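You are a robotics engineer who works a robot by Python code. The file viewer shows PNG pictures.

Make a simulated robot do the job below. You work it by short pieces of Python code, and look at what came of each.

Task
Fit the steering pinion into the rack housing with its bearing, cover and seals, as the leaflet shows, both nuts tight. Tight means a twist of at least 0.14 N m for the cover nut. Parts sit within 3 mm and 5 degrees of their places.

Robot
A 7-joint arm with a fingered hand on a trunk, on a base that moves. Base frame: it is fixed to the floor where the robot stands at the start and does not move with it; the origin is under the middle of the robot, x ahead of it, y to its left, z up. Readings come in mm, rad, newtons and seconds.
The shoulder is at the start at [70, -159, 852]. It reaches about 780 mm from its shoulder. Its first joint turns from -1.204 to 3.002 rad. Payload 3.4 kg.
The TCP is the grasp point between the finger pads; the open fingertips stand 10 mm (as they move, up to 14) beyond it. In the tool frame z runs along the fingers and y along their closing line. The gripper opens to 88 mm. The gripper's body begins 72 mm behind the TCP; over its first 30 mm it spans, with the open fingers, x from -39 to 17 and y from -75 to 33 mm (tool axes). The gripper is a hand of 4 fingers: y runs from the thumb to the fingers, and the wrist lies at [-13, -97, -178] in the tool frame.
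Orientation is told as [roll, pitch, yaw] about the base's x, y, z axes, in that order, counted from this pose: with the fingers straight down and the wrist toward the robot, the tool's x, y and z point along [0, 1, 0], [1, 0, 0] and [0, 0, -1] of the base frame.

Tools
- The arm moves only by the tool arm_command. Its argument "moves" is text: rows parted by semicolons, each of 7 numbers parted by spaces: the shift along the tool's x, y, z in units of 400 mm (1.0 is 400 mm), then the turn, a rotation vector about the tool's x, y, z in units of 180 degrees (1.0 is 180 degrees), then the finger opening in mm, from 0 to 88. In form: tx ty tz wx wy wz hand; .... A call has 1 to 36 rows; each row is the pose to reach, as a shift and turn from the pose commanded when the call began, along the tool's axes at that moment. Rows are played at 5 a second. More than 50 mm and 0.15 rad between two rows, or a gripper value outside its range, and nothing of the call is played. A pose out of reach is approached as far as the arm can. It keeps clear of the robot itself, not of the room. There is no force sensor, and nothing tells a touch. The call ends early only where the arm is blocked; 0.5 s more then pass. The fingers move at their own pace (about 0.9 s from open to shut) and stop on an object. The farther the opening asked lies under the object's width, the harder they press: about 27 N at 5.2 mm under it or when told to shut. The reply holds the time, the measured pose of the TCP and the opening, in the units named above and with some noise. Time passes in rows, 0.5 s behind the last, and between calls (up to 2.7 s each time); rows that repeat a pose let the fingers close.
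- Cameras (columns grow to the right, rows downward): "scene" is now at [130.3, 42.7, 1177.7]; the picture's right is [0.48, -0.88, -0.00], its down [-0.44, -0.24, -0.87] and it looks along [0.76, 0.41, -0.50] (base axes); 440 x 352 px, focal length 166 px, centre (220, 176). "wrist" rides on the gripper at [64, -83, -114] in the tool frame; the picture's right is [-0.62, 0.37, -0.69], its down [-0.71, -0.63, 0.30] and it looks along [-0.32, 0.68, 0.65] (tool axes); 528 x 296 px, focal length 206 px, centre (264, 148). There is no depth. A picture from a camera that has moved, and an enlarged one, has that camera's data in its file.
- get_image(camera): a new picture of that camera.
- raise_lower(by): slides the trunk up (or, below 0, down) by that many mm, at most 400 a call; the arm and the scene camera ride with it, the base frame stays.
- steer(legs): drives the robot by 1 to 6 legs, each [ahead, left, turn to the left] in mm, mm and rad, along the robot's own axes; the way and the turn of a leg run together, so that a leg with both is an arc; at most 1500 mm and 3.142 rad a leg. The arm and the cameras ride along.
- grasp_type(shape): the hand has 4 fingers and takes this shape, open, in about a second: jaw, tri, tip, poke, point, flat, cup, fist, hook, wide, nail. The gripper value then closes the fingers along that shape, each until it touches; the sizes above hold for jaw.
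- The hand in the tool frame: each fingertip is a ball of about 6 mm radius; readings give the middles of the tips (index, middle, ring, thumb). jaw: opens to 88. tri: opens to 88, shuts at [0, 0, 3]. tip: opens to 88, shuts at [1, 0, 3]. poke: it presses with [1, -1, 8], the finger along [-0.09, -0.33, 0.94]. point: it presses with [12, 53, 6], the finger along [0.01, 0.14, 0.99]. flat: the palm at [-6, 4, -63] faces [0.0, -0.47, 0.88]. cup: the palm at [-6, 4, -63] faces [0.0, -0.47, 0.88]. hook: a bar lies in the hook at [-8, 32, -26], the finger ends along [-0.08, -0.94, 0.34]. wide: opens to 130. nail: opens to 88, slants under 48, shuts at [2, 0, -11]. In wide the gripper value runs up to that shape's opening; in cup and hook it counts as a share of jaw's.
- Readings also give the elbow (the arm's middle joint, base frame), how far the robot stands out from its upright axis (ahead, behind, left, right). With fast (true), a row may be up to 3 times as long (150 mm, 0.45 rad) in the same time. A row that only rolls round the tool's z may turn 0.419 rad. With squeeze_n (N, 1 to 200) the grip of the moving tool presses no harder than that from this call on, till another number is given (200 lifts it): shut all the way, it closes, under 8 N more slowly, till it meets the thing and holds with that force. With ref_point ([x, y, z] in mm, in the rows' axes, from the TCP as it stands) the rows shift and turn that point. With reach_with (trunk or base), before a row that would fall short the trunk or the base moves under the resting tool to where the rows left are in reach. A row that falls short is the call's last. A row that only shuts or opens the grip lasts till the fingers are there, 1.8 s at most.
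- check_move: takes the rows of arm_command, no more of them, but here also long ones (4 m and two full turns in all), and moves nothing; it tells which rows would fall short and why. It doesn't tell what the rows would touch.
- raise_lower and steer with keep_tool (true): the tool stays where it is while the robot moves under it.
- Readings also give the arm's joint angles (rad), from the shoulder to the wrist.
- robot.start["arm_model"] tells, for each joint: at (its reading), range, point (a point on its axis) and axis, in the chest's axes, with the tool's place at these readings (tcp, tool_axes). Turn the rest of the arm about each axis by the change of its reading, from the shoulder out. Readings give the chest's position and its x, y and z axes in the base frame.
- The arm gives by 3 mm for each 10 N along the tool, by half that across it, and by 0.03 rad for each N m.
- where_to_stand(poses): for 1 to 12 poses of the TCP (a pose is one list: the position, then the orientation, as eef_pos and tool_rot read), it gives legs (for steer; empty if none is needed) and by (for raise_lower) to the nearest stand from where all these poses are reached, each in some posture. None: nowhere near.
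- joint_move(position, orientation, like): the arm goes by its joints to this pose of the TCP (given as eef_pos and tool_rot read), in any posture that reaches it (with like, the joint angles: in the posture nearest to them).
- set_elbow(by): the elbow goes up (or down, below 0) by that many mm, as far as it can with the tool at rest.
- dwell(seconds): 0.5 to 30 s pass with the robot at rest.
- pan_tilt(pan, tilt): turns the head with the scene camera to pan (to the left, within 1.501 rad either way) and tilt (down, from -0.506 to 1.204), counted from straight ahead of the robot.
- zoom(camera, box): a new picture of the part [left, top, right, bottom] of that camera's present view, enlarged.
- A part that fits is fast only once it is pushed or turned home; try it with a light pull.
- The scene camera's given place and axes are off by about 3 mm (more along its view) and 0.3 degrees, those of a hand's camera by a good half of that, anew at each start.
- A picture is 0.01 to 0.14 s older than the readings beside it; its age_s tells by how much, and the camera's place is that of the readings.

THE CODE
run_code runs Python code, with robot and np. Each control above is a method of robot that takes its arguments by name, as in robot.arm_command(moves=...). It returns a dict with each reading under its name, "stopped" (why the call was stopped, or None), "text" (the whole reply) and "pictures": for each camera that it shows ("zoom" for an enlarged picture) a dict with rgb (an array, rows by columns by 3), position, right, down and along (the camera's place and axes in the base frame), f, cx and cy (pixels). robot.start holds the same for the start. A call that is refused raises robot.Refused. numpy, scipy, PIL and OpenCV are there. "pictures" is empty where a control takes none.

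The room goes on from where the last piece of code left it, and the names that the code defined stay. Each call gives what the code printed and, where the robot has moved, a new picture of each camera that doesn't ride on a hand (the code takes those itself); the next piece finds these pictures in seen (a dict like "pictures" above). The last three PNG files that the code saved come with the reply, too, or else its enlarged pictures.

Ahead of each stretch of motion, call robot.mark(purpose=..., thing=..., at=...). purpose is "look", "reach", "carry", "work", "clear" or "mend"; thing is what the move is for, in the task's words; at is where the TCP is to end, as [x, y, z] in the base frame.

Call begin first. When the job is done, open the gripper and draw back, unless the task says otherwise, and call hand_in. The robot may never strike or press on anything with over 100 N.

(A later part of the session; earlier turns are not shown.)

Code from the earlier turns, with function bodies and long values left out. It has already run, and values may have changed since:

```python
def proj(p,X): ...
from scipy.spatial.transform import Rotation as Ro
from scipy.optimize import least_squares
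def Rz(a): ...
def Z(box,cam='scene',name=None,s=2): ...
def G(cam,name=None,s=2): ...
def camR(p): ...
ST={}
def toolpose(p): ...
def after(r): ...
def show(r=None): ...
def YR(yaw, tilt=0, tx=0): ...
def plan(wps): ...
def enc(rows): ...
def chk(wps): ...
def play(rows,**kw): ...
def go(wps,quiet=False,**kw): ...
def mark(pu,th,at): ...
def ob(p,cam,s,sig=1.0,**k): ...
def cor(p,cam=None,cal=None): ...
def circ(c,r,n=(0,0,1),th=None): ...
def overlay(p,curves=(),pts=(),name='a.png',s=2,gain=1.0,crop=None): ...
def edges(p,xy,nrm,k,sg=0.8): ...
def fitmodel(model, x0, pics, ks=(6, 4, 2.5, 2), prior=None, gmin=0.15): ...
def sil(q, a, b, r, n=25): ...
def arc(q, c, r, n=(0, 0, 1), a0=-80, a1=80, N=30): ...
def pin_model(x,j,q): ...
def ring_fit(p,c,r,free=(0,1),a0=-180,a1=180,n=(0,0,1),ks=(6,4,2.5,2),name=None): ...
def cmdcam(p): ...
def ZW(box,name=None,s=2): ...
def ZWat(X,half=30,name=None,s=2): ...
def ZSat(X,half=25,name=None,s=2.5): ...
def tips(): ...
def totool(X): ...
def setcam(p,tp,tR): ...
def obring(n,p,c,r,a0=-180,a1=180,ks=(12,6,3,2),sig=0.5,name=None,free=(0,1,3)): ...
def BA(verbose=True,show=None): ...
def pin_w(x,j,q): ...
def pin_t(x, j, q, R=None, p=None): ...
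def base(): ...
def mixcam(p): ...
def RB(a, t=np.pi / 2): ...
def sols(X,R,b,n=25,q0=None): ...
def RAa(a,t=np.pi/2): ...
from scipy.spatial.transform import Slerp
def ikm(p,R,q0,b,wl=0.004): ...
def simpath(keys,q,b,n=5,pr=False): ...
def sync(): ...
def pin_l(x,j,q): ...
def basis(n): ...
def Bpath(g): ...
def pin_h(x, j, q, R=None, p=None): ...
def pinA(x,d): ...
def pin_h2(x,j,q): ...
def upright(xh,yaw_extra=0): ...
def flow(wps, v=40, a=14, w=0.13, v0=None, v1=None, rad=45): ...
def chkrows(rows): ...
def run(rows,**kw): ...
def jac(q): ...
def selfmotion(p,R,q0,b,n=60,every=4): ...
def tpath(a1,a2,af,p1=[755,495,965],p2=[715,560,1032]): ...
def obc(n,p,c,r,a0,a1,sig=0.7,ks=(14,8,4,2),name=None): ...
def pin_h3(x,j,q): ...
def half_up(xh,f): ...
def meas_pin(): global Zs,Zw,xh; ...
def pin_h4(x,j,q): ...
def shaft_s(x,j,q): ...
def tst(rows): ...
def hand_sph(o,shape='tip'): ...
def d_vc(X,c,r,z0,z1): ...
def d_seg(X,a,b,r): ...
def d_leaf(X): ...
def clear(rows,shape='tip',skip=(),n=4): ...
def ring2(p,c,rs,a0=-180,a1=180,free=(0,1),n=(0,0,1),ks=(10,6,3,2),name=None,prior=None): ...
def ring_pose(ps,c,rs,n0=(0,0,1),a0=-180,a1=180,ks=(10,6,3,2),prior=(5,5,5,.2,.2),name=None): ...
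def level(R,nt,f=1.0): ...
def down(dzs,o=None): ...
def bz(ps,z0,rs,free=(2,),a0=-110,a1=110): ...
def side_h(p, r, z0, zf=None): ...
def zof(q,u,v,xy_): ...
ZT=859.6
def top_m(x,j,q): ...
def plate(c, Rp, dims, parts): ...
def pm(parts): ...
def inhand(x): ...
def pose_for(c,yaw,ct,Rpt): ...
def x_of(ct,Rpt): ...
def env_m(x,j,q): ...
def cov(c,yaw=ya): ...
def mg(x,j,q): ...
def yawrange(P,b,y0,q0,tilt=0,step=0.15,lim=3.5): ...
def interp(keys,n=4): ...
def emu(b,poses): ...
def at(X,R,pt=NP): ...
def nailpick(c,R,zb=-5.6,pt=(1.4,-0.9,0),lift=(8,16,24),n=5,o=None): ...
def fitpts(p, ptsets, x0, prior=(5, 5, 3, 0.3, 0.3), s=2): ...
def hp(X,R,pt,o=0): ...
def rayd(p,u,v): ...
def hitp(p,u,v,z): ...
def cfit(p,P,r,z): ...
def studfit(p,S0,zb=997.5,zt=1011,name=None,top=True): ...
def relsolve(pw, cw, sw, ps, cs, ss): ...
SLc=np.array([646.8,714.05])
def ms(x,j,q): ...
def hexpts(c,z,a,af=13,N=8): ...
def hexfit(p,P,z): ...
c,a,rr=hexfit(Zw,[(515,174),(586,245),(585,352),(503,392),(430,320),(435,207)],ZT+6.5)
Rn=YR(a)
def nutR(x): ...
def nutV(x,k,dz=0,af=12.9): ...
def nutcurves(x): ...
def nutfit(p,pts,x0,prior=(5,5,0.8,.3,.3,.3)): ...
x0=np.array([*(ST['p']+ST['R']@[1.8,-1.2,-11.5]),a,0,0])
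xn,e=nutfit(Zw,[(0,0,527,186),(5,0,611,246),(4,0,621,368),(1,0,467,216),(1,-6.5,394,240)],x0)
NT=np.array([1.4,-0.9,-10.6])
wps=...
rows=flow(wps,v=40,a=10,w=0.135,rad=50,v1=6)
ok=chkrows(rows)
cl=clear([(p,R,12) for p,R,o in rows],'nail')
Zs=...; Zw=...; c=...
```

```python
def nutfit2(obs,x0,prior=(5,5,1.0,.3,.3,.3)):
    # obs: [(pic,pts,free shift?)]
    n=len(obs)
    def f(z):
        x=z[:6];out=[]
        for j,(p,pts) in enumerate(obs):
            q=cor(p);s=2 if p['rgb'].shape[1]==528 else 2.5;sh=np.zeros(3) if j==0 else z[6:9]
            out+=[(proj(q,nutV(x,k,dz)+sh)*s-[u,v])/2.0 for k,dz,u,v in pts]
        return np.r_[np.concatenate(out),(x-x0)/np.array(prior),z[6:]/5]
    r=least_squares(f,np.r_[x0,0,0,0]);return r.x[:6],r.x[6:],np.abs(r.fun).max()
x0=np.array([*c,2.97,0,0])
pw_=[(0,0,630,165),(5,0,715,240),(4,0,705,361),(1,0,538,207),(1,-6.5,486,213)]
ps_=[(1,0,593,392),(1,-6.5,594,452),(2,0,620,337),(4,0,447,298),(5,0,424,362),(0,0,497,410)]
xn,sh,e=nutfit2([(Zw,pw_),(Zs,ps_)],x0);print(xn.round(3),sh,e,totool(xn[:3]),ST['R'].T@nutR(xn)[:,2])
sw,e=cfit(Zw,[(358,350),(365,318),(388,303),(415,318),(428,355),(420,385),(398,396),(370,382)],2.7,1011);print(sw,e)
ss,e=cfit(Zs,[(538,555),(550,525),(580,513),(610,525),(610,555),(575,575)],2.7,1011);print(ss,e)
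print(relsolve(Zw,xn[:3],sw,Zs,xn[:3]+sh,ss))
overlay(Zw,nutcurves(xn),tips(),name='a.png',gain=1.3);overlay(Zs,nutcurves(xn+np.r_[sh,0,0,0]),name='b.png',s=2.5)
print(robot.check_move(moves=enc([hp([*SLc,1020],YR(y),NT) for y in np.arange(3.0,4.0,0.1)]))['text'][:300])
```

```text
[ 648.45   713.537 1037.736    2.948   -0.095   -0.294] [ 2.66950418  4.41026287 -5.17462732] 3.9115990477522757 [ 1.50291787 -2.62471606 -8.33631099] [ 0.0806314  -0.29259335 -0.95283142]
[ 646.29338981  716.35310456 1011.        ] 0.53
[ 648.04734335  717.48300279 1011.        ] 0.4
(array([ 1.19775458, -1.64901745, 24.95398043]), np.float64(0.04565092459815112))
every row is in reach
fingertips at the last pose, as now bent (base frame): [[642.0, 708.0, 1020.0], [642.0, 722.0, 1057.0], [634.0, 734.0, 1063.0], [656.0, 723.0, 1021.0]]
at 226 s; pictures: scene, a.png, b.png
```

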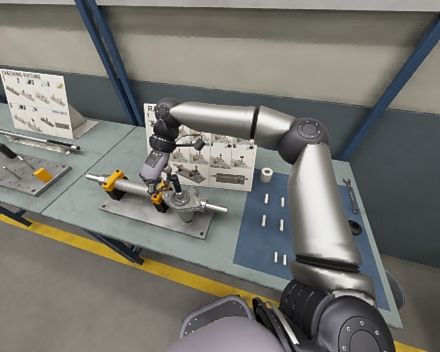

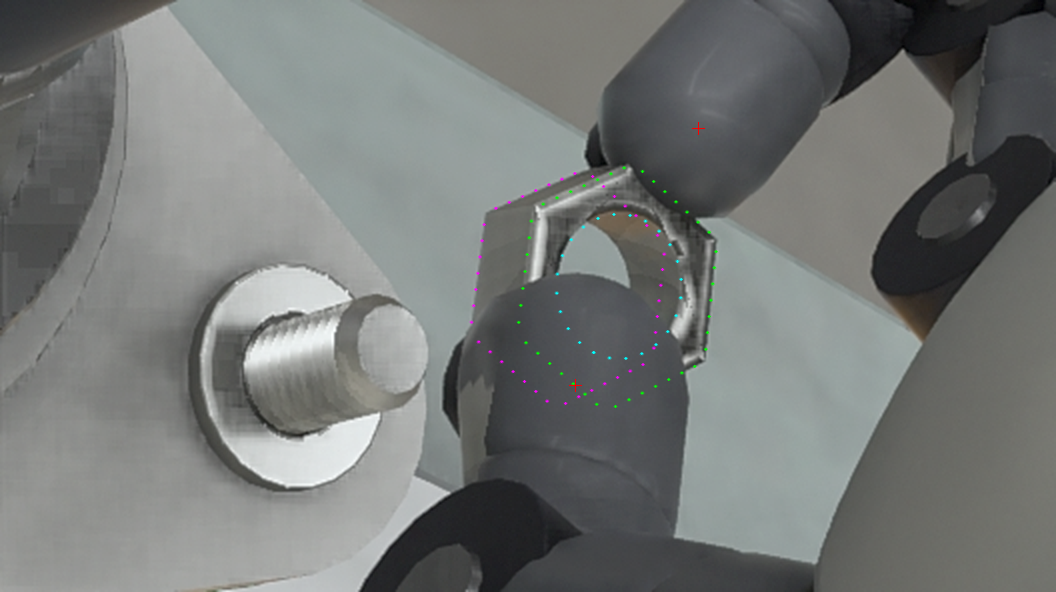

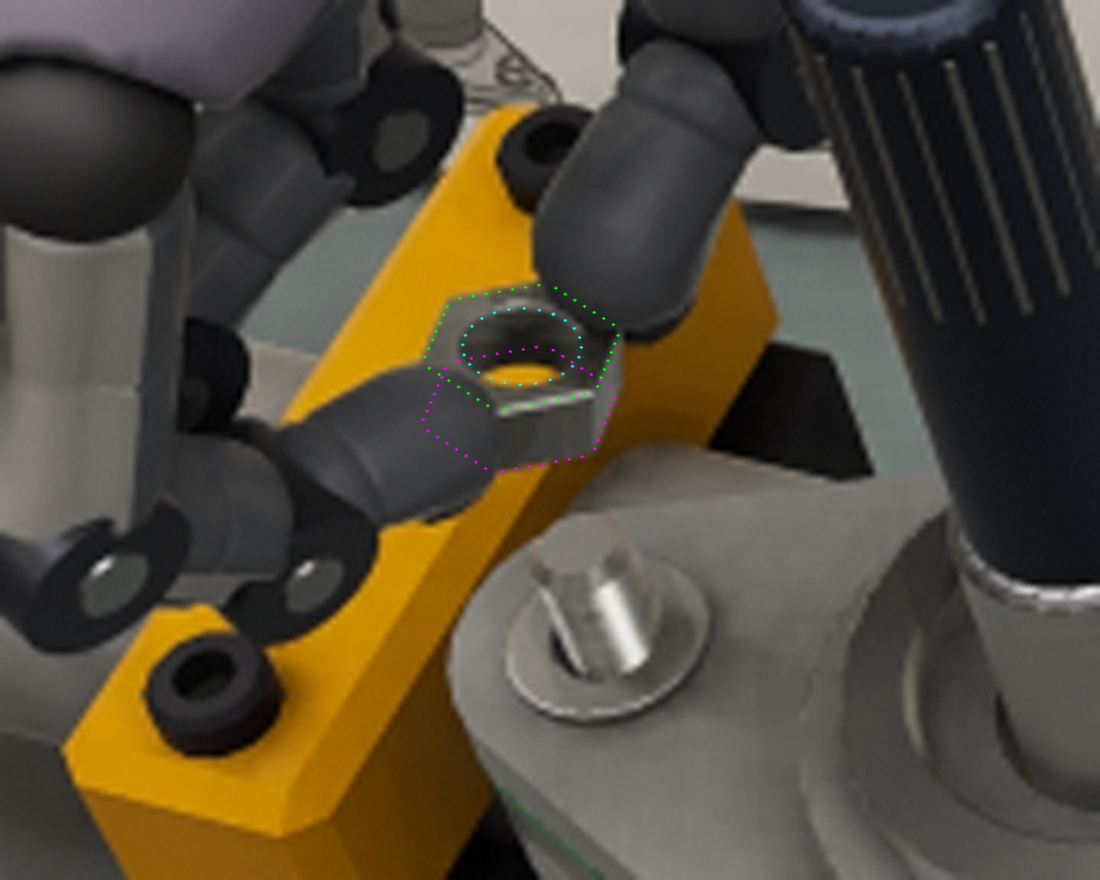

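```python
d,_=relsolve(Zw,xn[:3],sw,Zs,xn[:3]+sh,ss)
NT=totool(sw+d);NN=ST['R'].T@nutR(xn)[:,2];print(NT,NN)
SLc=sw[:2].copy()
def lev(yaw): return level(YR(yaw),NN)
wps=[hp([*SLc,1027],lev(3.25),NT),hp([*SLc,1020],lev(3.45),NT)]
rows=flow(wps,v=20,a=8,w=0.13,rad=10,v1=4)
tail=[hp([*SLc,1014],lev(y),NT) for y in np.arange(3.45,2.3,-0.13)]
ok=chkrows(rows+tail)
print(clear([(p,R,10) for p,R,o in rows],'nail',skip=['studs']));print([(round(y,2),clear([hp([*SLc,1014],lev(y),NT,10)],'nail',skip=['studs','flange'])[0]) for y in np.arange(3.45,2.3,-0.13)])
if ok:
    r=run(rows)
    c=ST['p']+ST['R']@NT
    Zw=ZWat(c-[0,0,7],20);overlay(Zw,[circ(c,4.3)[::3],circ([*SLc,1011],2.7)[::3]],name='a.png',gain=1.3)
    Zs=ZSat(c-[0,0,7],10);overlay(Zs,[],name='b.png',gain=1.2,s=2.5);
```

```text
[ 0.59955294 -1.41458239 -6.55398043] [ 0.0806314  -0.29259335 -0.95283142]
16 every row is in reach
[(11.4, 'flange', 'itip', 6), (23.5, 'shaft', 'palm', 0), (45.4, 'clamp', 'ttip', 6), (57.0, 'rack', 'ttip', 6)]
[(np.float64(3.45), (28.5, 'shaft', 'palm', 0)), (np.float64(3.32), (29.8, 'shaft', 'palm', 0)), (np.float64(3.19), (31.0, 'shaft', 'palm', 0)), (np.float64(3.06), (30.7, 'shaft', 'palm', 0)), (np.float64(2.93), (28.4, 'shaft', 'palm', 0)), (np.float64(2.8), (26.0, 'shaft', 'palm', 0)), (np.float64(2.67), (23.6, 'shaft', 'palm', 0)), (np.float64(2.54), (21.0, 'shaft', 'palm', 0)), (np.float64(2.41), (18.4, 'shaft', 'palm', 0))]
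t 227.7 stop None eef [646.1, 719.6, 1013.2] [0.083, 0.294, -2.822] cam-derived [ 645.3  716.8 1013.3] [ 0.0823  0.2957 -2.822 ] 
 cmd [ 646.8  716.6 1013.3] [ 0.0844  0.2969 -2.8206] w 7.7 [[3.2, 8.4, -10.9], [-7.1, -1.8, -48.3], [-21.7, -4.1, -53.6], [3.0, -12.2, -11.5]] 
 q [2.033, 0.25, 1.264, 1.389, -0.761, -1.607, -1.686] elbow [701.7, 464.9, 1223.5] chest z 1106.4
at 228 s; pictures: scene, a.png, b.png
```

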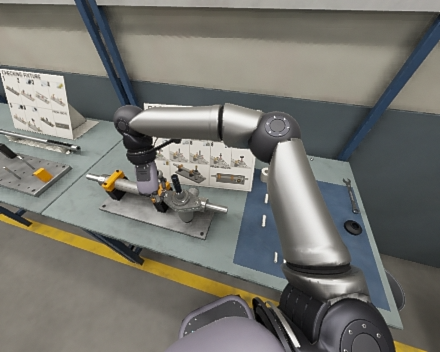

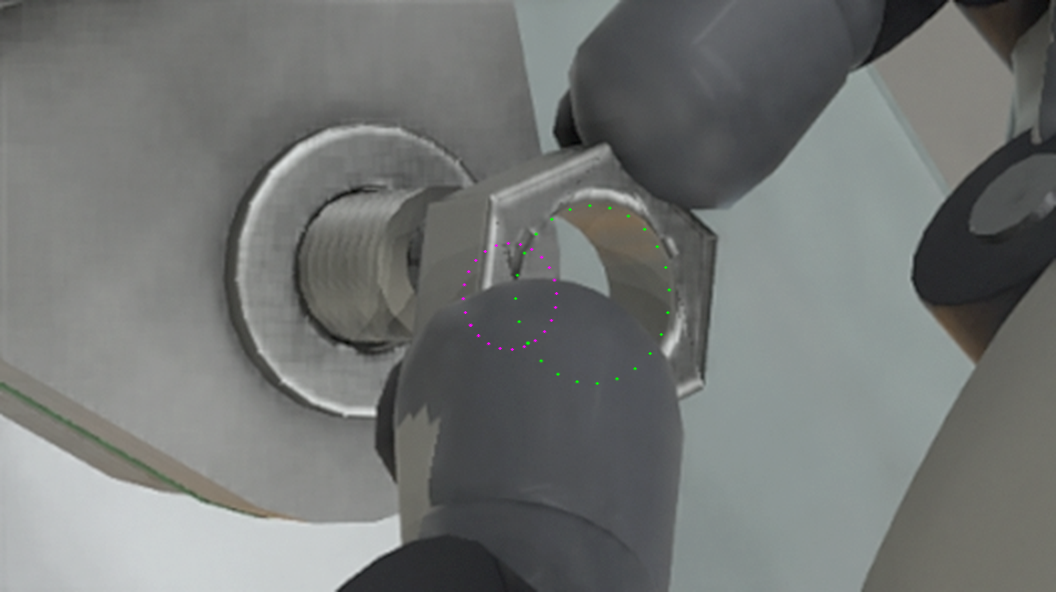

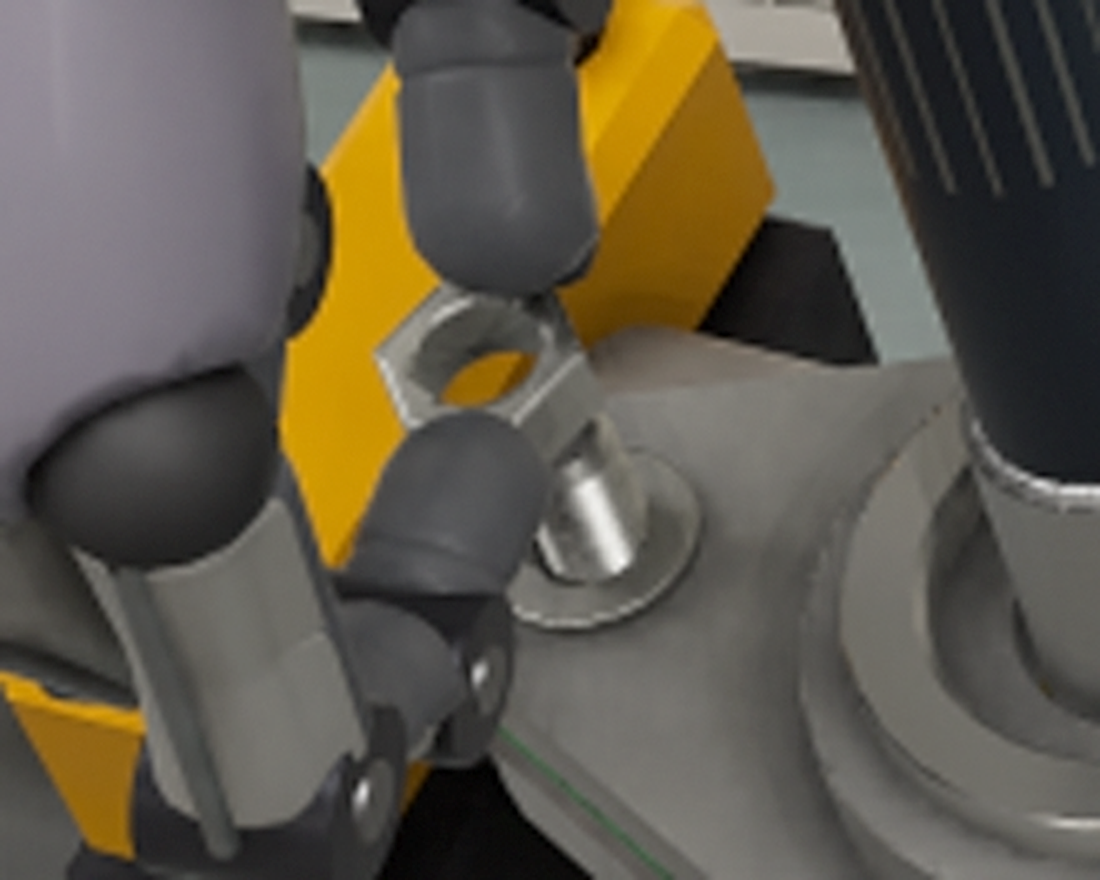

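```python
x0=np.array([*c,3.5,0,0])
pw_=[(0,0,607,144),(5,0,716,238),(4,0,703,387),(1,0,492,197),(1,-6.5,427,204)]
ps_=[(1,0,581,351),(1,-6.5,606,410),(2,0,552,290),(3,0,447,284),(4,0,376,355),(5,0,402,422)]
xn,sh,e=nutfit2([(Zw,pw_),(Zs,ps_)],x0);print(xn.round(3),sh,e,totool(xn[:3]),nutR(xn)[:,2])
a1,e1=cfit(Zw,[(298,262),(305,225),(335,195),(305,305),(330,335),(365,345)],4.0,999.1)
a2,e2=cfit(Zw,[(376,262),(385,222),(410,195),(380,300),(395,330)],3.95,1009.7)
a3,e3=cfit(Zw,[(407,260),(412,235),(410,285)],2.7,1011);print(a1,e1,a2,e2,a3,e3)
b1,e1=cfit(Zs,[(560,470),(585,450),(596,425)],2.7,1011);b2,e2=cfit(Zs,[(550,565),(580,583),(620,575),(645,535)],4.0,999.1);print(b1,e1,b2,e2)
sw=np.r_[(a2[:2]*2+a1[:2])/3,1011];ss=np.r_[(b1[:2]+b2[:2])/2,1011]
d,e=relsolve(Zw,xn[:3],sw,Zs,xn[:3]+sh,ss);print(d,e,xn[:3]-sw)
overlay(Zw,nutcurves(xn)+[circ(sw,2.7)[::2]],tips(),name='a.png',gain=1.3);overlay(Zs,nutcurves(xn+np.r_[sh,0,0,0])+[circ(ss,2.7)[::2]],name='b.png',s=2.5);
```

```text
[ 646.397  716.319 1020.275    3.487   -0.007   -0.022] [ 2.11293329  5.84374672 -2.26141174] 3.212916718972906 [ 0.68457675 -1.57892386 -6.78510113] [0.02287286 0.00057445 0.99973822]
[647.86573859 713.31634544 999.1       ] 0.22 [ 648.20972968  713.3193348  1009.7       ] 0.2 [ 648.08204212  713.13751099 1011.        ] 0.05
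[ 647.71239982  717.24769084 1011.        ] 0.22 [647.35196969 717.18808427 999.1       ] 0.35
[-1.04855183  2.60191982 10.73080668] 0.011870493537386118 [-1.69790277  3.00053071  9.27515988]
at 228 s; pictures: a.png, b.png
```

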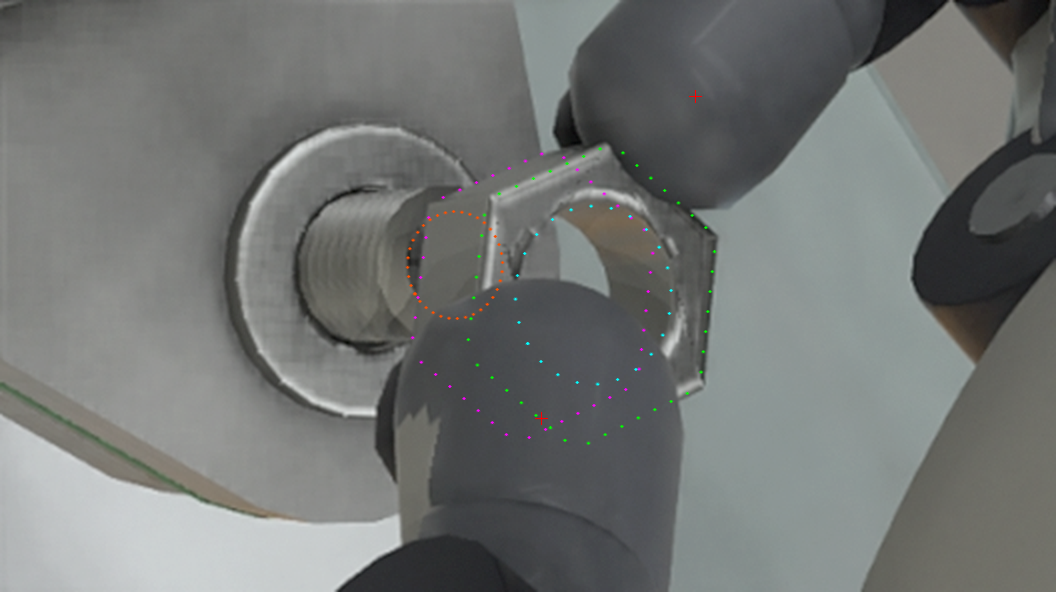

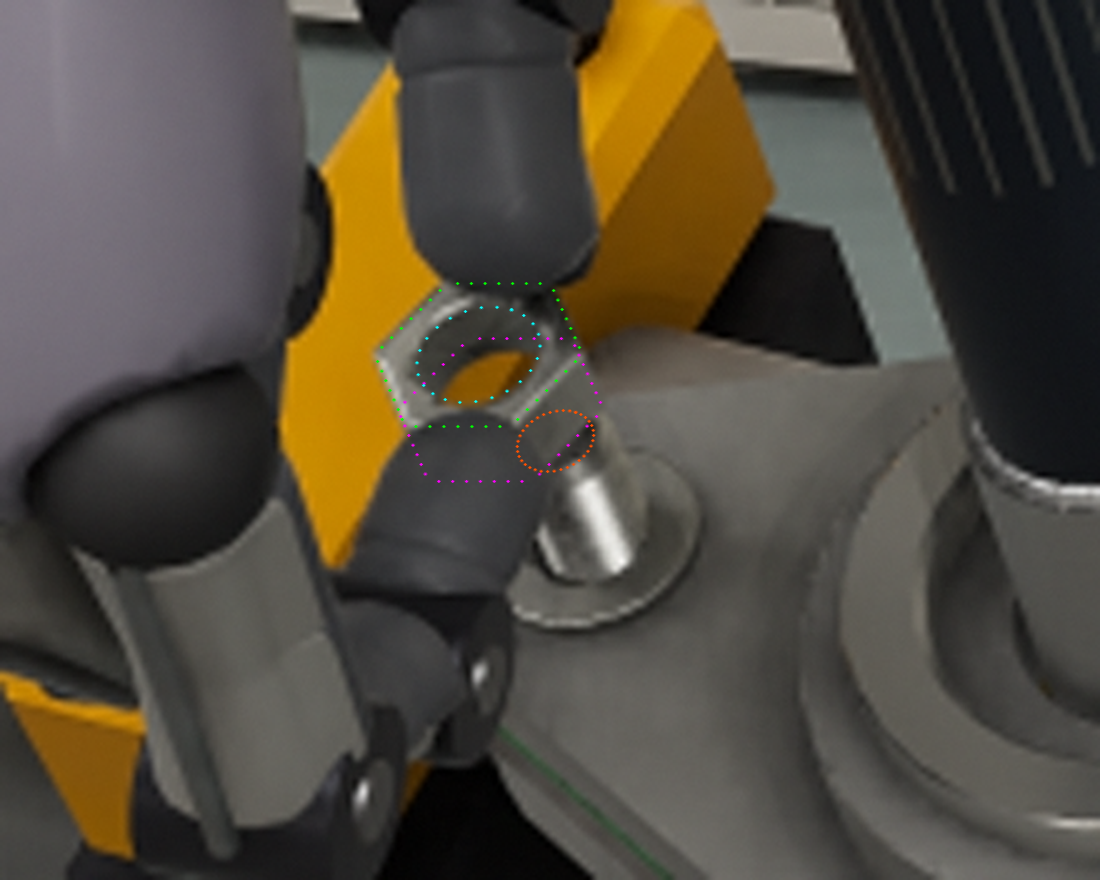

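```python
p0=ST['p']+[1.2,-2.7,0];R_=ST['R']
rows=[(p0-[0,0,d],R_,0) for d in (0.5,2,3.5,5,6.5)]
r=run(rows)
c=ST['p']+ST['R']@NT
Zw=ZWat(c-[0,0,4],20);overlay(Zw,[circ(c,4.3)[::3]],name='a.png',gain=1.3)
Zs=ZSat(c-[0,0,4],10);overlay(Zs,[],name='b.png',gain=1.2,s=2.5);
```

```text
t 228.8 stop None eef [647.9, 715.0, 1007.7] [0.082, 0.298, -2.823] cam-derived [ 647.3  713.3 1009. ] [ 0.0832  0.2957 -2.8202] 
 cmd [ 648.   713.9 1006.8] [ 0.0844  0.2969 -2.8206] w 8.6 [[3.2, 8.4, -10.9], [-7.1, -1.8, -48.3], [-21.7, -4.1, -53.6], [2.3, -13.9, -10.8]] 
 q [2.014, 0.267, 1.276, 1.405, -0.784, -1.606, -1.681] elbow [707.0, 461.7, 1219.3] chest z 1106.1
at 229 s; pictures: scene, a.png, b.png
```

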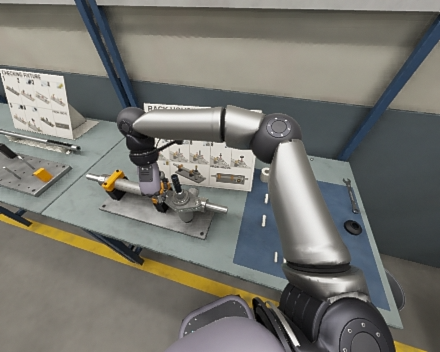

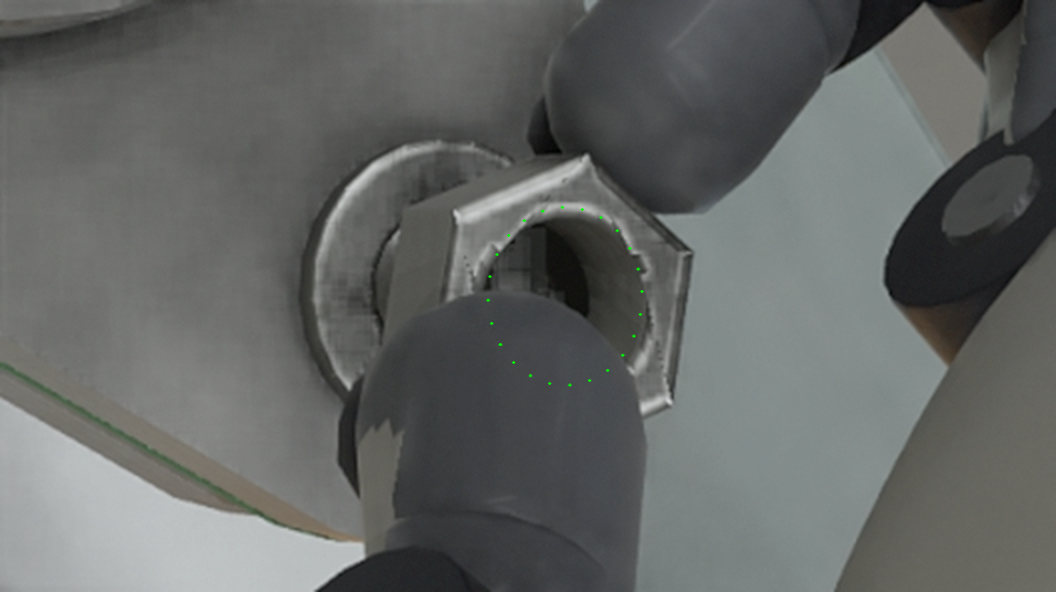

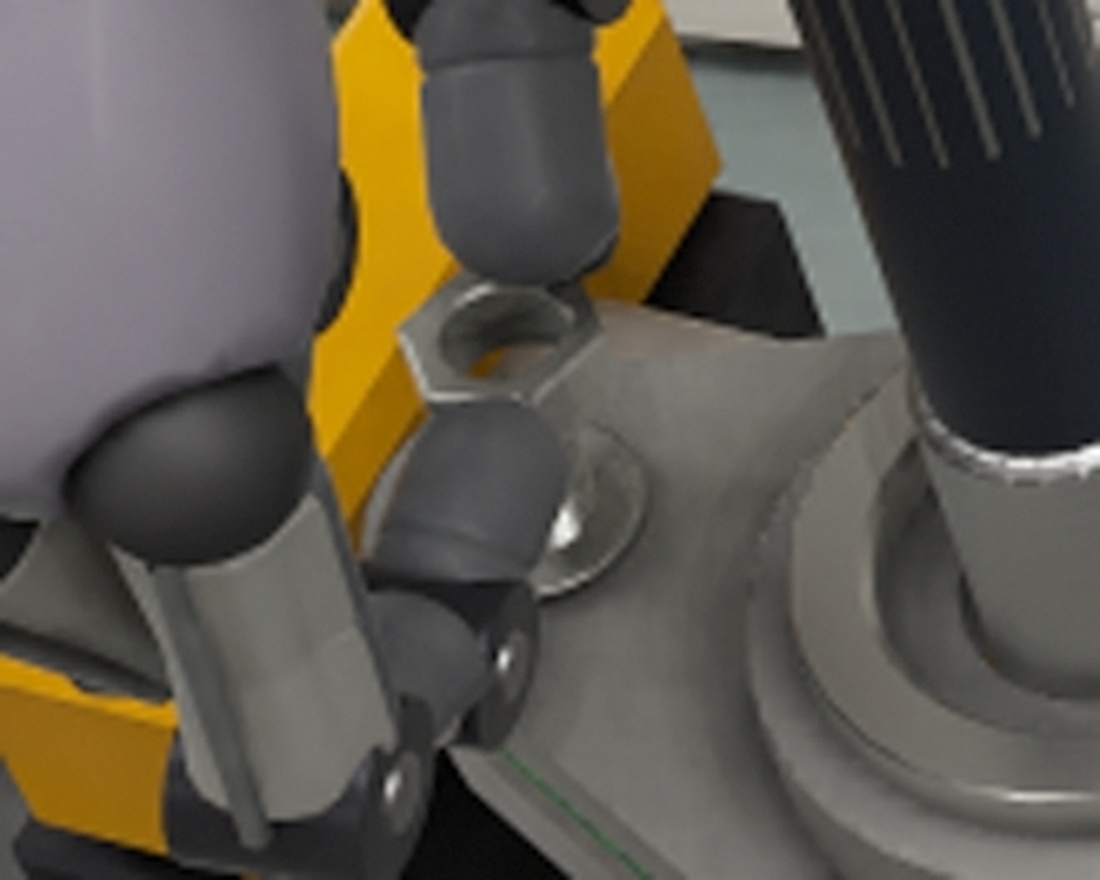

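```python
x0=np.array([*c,3.5,0,0])
pw_=[(0,0,586,156),(5,0,692,255),(4,0,671,404),(1,0,455,213),(1,-6.5,404,208)]
ps_=[(1,0,601,326),(2,0,575,275),(3,0,463,272),(4,0,400,332),(5,0,428,400),(0,0,535,400)]
xn,sh,e=nutfit2([(Zw,pw_),(Zs,ps_)],x0);print(xn.round(3),sh,e,totool(xn[:3]),nutR(xn)[:,2])
a1,e1=cfit(Zw,[(375,285),(380,255),(398,230),(378,320)],4.0,999.1)
a2,e2=cfit(Zw,[(317,280),(325,225),(360,175),(420,145),(470,147),(325,340),(345,390)],7.8,999.1)
a3,e3=cfit(Zw,[(548,232),(545,260),(548,285)],2.7,1011);print(a1,e1,a2,e2,a3,e3)
b2,e2=cfit(Zs,[(545,594),(590,578),(630,540),(645,495),(635,455),(605,428)],7.8,999.1);print(b2,e2)
sw=np.r_[a1[:2],1011];ss=np.array([647.55,717.2,1011])
d,e=relsolve(Zw,xn[:3],sw,Zs,xn[:3]+sh,ss);print(d,e,xn[:3]-sw,'bottom',d-6.5*nutR(xn)[:,2])
overlay(Zw,nutcurves(xn)+[circ(sw,2.7)[::2],circ(sw-[0,0,1.3],3.95)[::2]],tips(),name='a.png',gain=1.8);overlay(Zs,nutcurves(xn+np.r_[sh,0,0,0])+[circ(ss,2.7)[::2]],name='b.png',s=2.5,gain=1.3);
```

```text
[ 648.555  713.847 1014.672    3.498   -0.004   -0.129] [ 3.62527558  5.45162516 -0.89846704] 3.5291302348504985 [ 0.81839231 -2.77931319 -7.34669406] [0.12159536 0.04151156 0.99171133]
[646.94851169 713.367725   999.1       ] 0.09 [646.61304493 713.62041194 999.1       ] 0.2 [ 644.16320775  713.5718746  1011.        ] 0.1
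[647.44012937 717.31257753 999.1       ] 0.19
[ 2.74355731 -0.16697927  6.23441084] 0.07061271633922339 [1.60649351 0.47905606 3.67227893] bottom [ 1.95318745 -0.43680442 -0.21171279]
at 229 s; pictures: a.png, b.png
```

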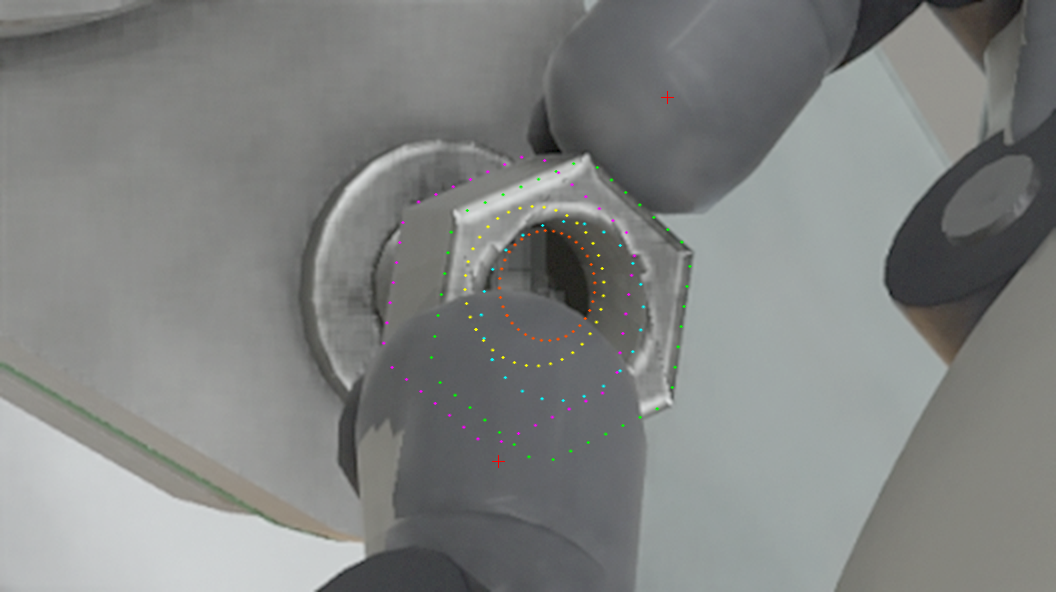

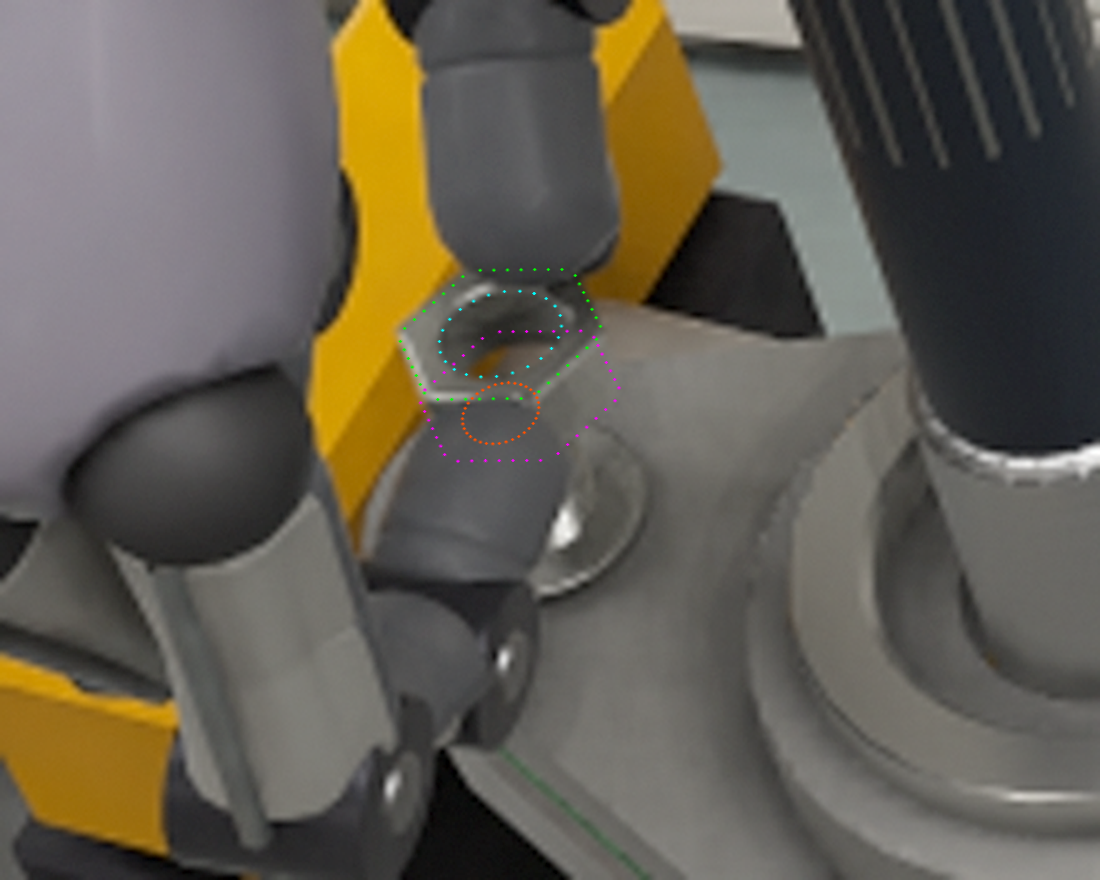

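```python
NN=ST['R'].T@nutR(xn)[:,2];NT=totool(xn[:3]);NB=NT-6.5*NN
b0=ST['p']+ST['R']@NB;R1=level(ST['R'],NN,0.8)
b1=b0+[-1.7,0.3,2.6]
Rm=Slerp([0,1],Ro.from_matrix([ST['R'],R1]))(0.5).as_matrix()
rows=[hp(b0+[0,0,2.0],ST['R'],NB),hp((b0+b1)/2+[0,0,1.5],Rm,NB),hp(b1,R1,NB),hp(b1,R1,NB)]
mark('mend','cover nut',rows[-1][0])
r=run(rows)
c=ST['p']+ST['R']@NT
Zw=ZWat(c-[0,0,4],20);overlay(Zw,[circ(c,4.3)[::3]],name='a.png',gain=1.5)
Zs=ZSat(c-[0,0,4],10);overlay(Zs,[],name='b.png',gain=1.3,s=2.5);
```

```text
t 229.9 stop None eef [647.0, 715.5, 1008.8] [0.081, 0.398, -2.824] cam-derived [ 646.7  714.  1010.4] [ 0.0769  0.3983 -2.8243] 
 cmd [ 646.5  714.2 1009.4] [ 0.0835  0.4    -2.8209] w 7.9 [[3.2, 8.4, -10.9], [-7.1, -1.8, -48.3], [-21.7, -4.1, -53.6], [2.6, -12.5, -11.6]] 
 q [2.063, 0.271, 1.258, 1.487, -0.84, -1.546, -1.627] elbow [698.6, 457.6, 1229.9] chest z 1106.0
at 230 s; pictures: scene, a.png, b.png
```

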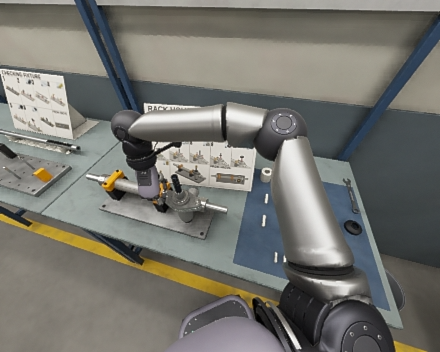

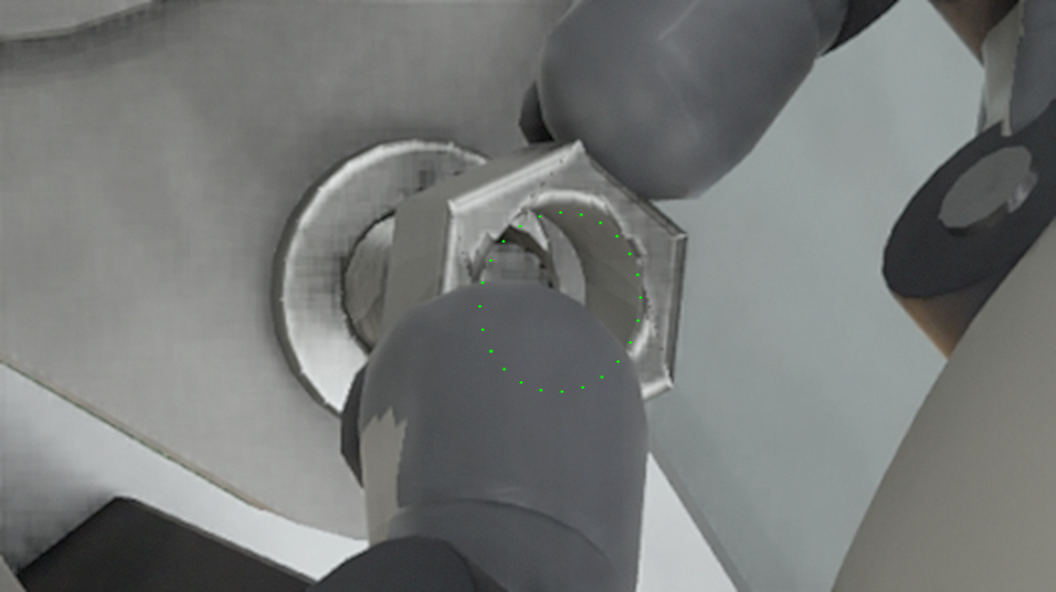

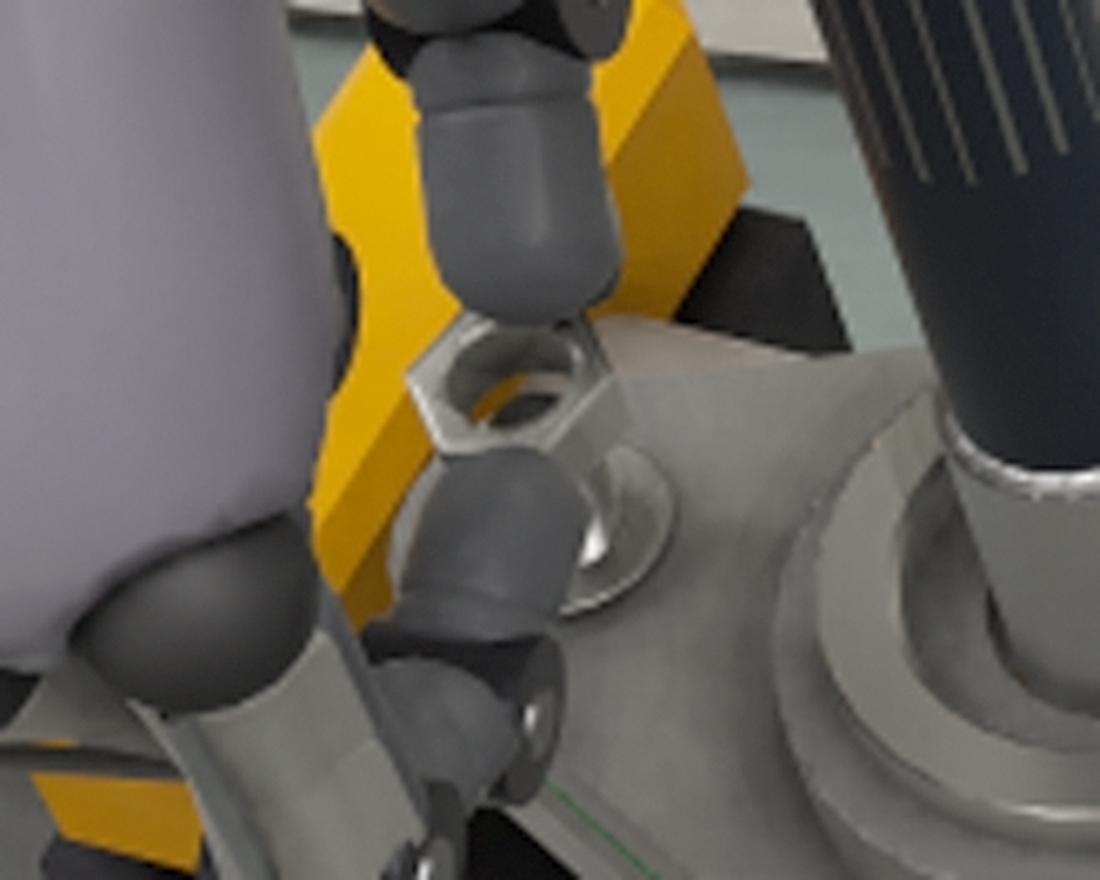

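```python
x0=np.array([*c,3.5,0,0])
pw_=[(0,0,579,142),(5,0,686,237),(4,0,671,386),(1,0,450,202),(1,-6.5,397,208)]
ps_=[(1,0,613,378),(2,0,584,315),(3,0,467,311),(4,0,407,380),(5,0,441,452),(0,0,553,448)]
xn,sh,e=nutfit2([(Zw,pw_),(Zs,ps_)],x0);print(xn.round(3),sh,e,totool(xn[:3]),nutR(xn)[:,2])
a1,e1=cfit(Zw,[(343,290),(350,250),(375,222),(395,212),(352,330)],4.0,999.1)
a3,e3=cfit(Zw,[(515,228),(535,242),(550,265),(555,285)],2.7,1011);print(a1,e1,a3,e3)
b1,e1=cfit(Zs,[(492,420),(505,402),(530,393),(555,398)],2.7,1011);print(b1,e1)
sw=np.r_[(a1[:2]+2*a3[:2])/3,1011];ss=(b1+[647.55,717.2,1011])/2
d,e=relsolve(Zw,xn[:3],sw,Zs,xn[:3]+sh,ss);print(d,e,xn[:3]-sw,'bottom',d-6.5*nutR(xn)[:,2])
overlay(Zw,nutcurves(xn)+[circ(sw,2.7)[::2],circ(xn[:3]-6.5*nutR(xn)[:,2],4.2,nutR(xn)[:,2])[::2]],tips(),name='a.png',gain=1.5);overlay(Zs,nutcurves(xn+np.r_[sh,0,0,0])+[circ(ss,2.7)[::2]],name='b.png',s=2.5,gain=1.3);
```

```text
[ 646.079  713.792 1017.114    3.525   -0.043   -0.   ] [ 3.8659526   5.7106469  -4.00572635] 3.872793965174509 [ 0.89422677 -2.53062351 -7.21652747] [ 0.01651945 -0.03989817  0.99906719]
[646.86911926 714.02880084 999.1       ] 0.09 [ 646.18178793  713.40833179 1011.        ] 0.1
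[ 648.20082646  717.6442649  1011.        ] 0.06
[-0.17626404 -0.13989074  6.17487968] 0.2635823271484037 [-0.3322969   0.17682073  6.11350623] bottom [-0.28364046  0.11944738 -0.31905704]
at 230 s; pictures: a.png, b.png
```

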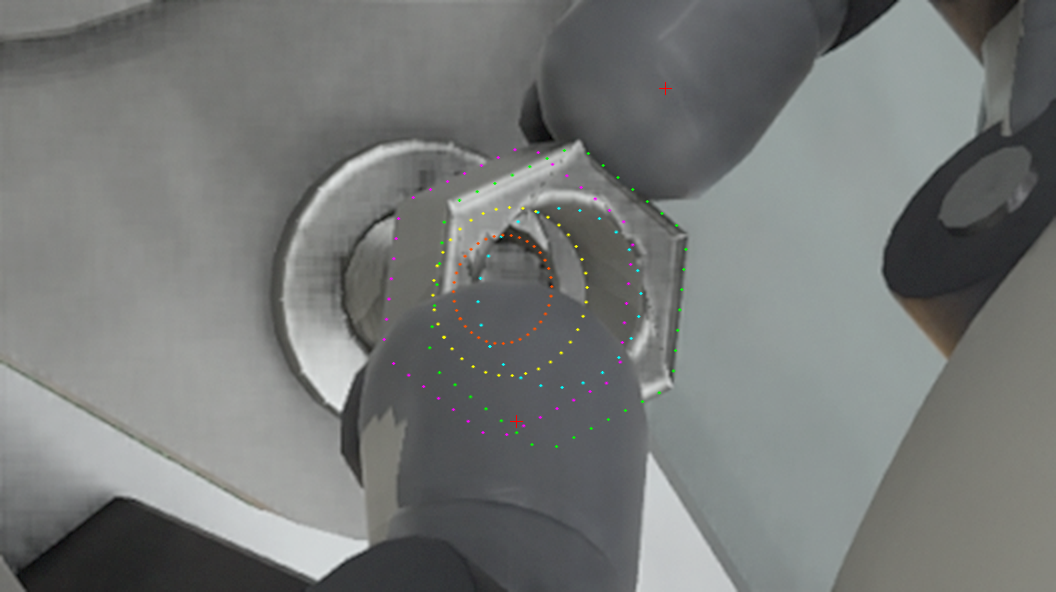

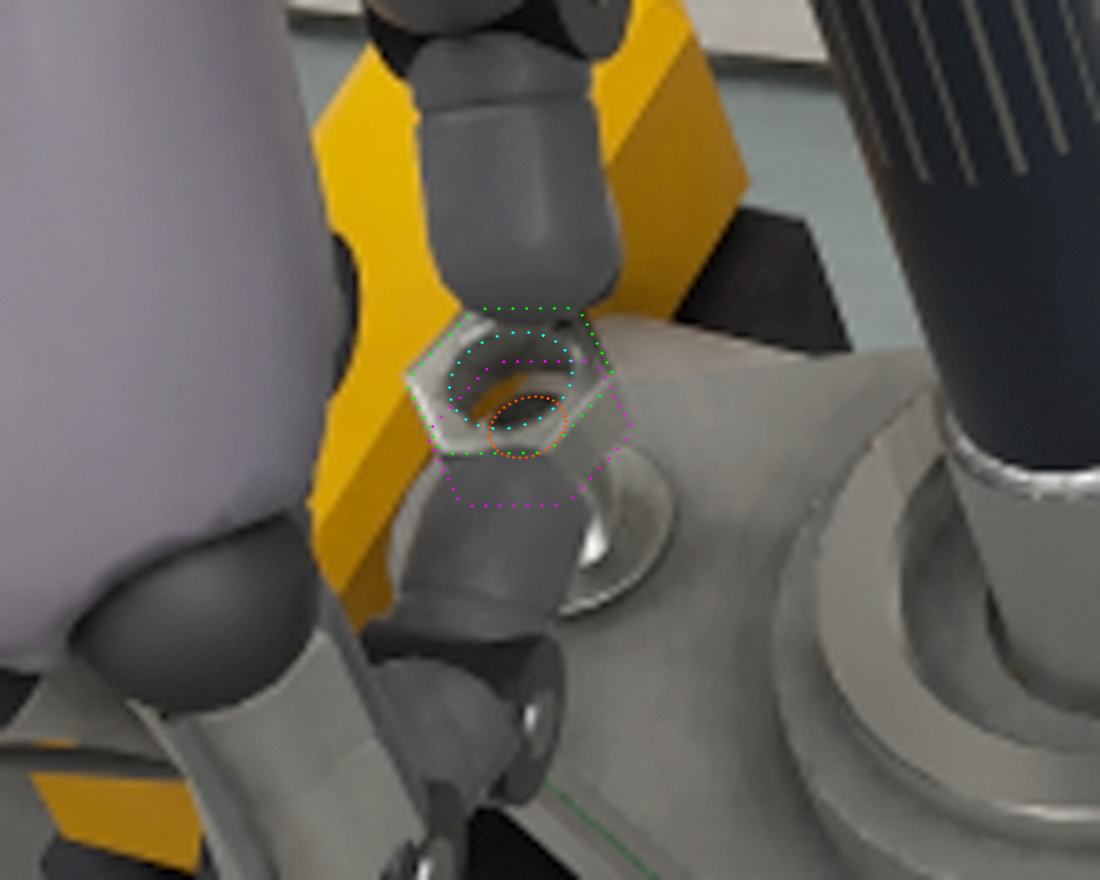

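```python
NN=ST['R'].T@nutR(xn)[:,2];NT=totool(xn[:3]);NB=NT-6.5*NN
p0=ST['p']+[0.15,0,0];R_=ST['R']
rows=[(p0-[0,0,d],R_,0) for d in (1,2,3)]
mark('carry','cover nut',rows[-1][0])
r=run(rows)
c=ST['p']+ST['R']@NT
Zw=ZWat(c-[0,0,4],20);overlay(Zw,[circ(c,4.3)[::3]],name='a.png',gain=1.5)
Zs=ZSat(c-[0,0,4],10);overlay(Zs,[],name='b.png',gain=1.3,s=2.5);
```

```text
t 231.0 stop None eef [647.7, 716.0, 1006.8] [0.079, 0.397, -2.824] cam-derived [ 645.9  715.9 1007. ] [ 0.0781  0.3969 -2.8246] 
 cmd [ 646.6  714.2 1006.4] [ 0.0835  0.4    -2.8209] w 7.8 [[3.2, 8.4, -10.9], [-7.1, -1.8, -48.3], [-21.7, -4.1, -53.6], [2.6, -12.5, -11.6]] 
 q [2.059, 0.267, 1.255, 1.485, -0.841, -1.539, -1.63] elbow [701.5, 459.2, 1229.4] chest z 1106.1
at 231 s; pictures: scene, a.png, b.png
```

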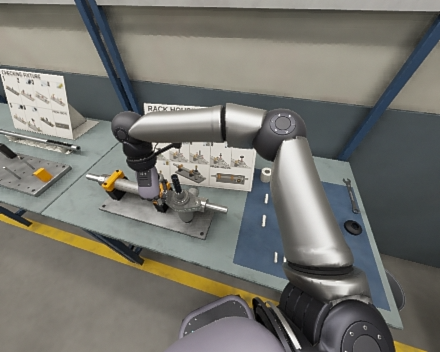

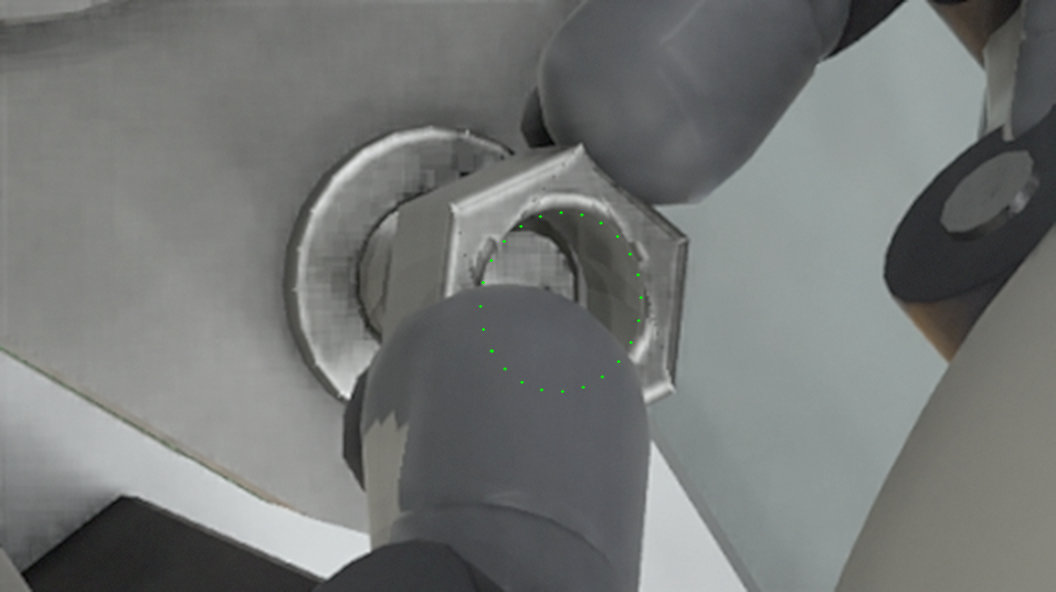

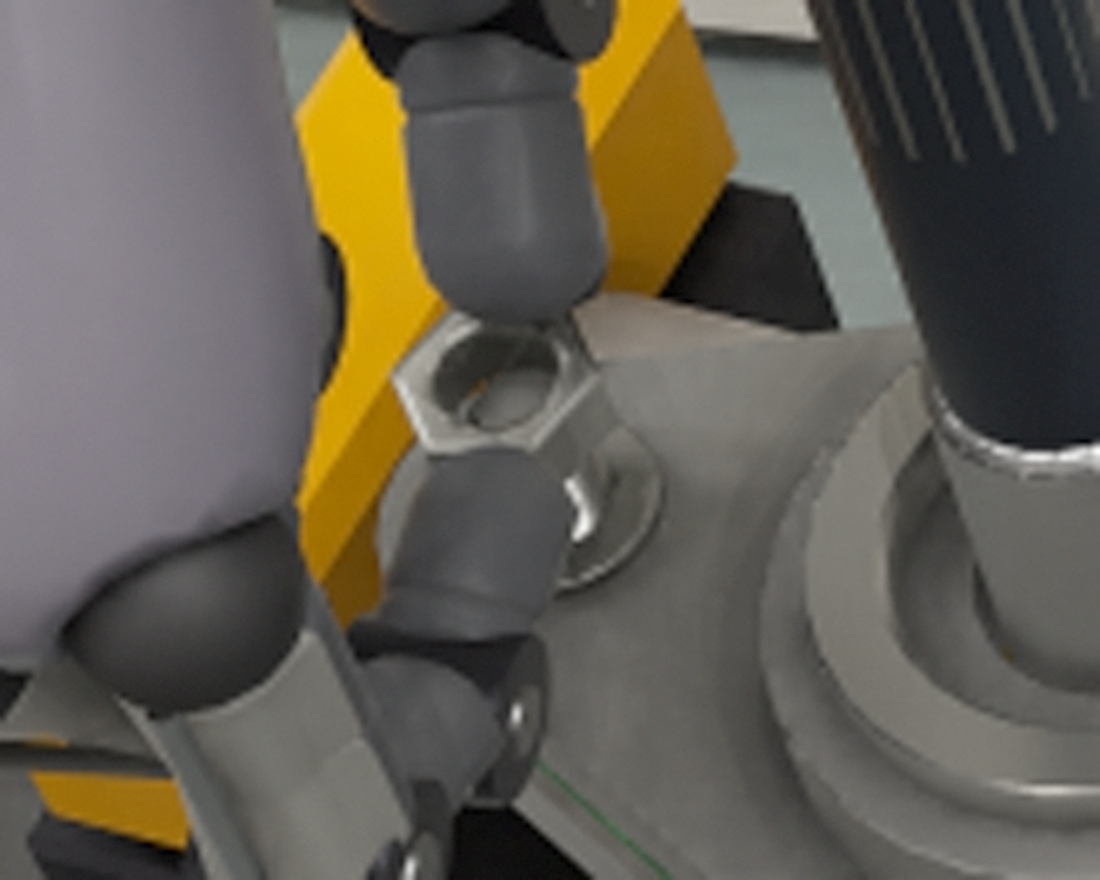

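```python
p0=ST['p'].copy()
rows=[(p0-[0,0,d],R_,0) for d in (1,2,3)]
r=run(rows)
c=ST['p']+ST['R']@NT
Zw=ZWat(c-[0,0,4],20);overlay(Zw,[circ(c,4.3)[::3]],name='a.png',gain=1.5)
Zs=ZSat(c-[0,0,1],10);overlay(Zs,[],name='b.png',gain=1.3,s=2.5);
```

```text
t 231.9 stop None eef [646.9, 716.0, 1002.5] [0.079, 0.397, -2.824] cam-derived [ 646.6  716.1 1003.6] [ 0.0773  0.3975 -2.8243] 
 cmd [ 646.6  714.2 1003.4] [ 0.0835  0.4    -2.8209] w 7.2 [[3.7, 8.0, -9.8], [-7.1, -1.8, -48.3], [-21.7, -4.1, -53.6], [2.6, -12.5, -11.6]] 
 q [2.056, 0.269, 1.251, 1.491, -0.845, -1.532, -1.63] elbow [701.9, 458.6, 1224.3] chest z 1106.1
at 232 s; pictures: scene, a.png, b.png
```

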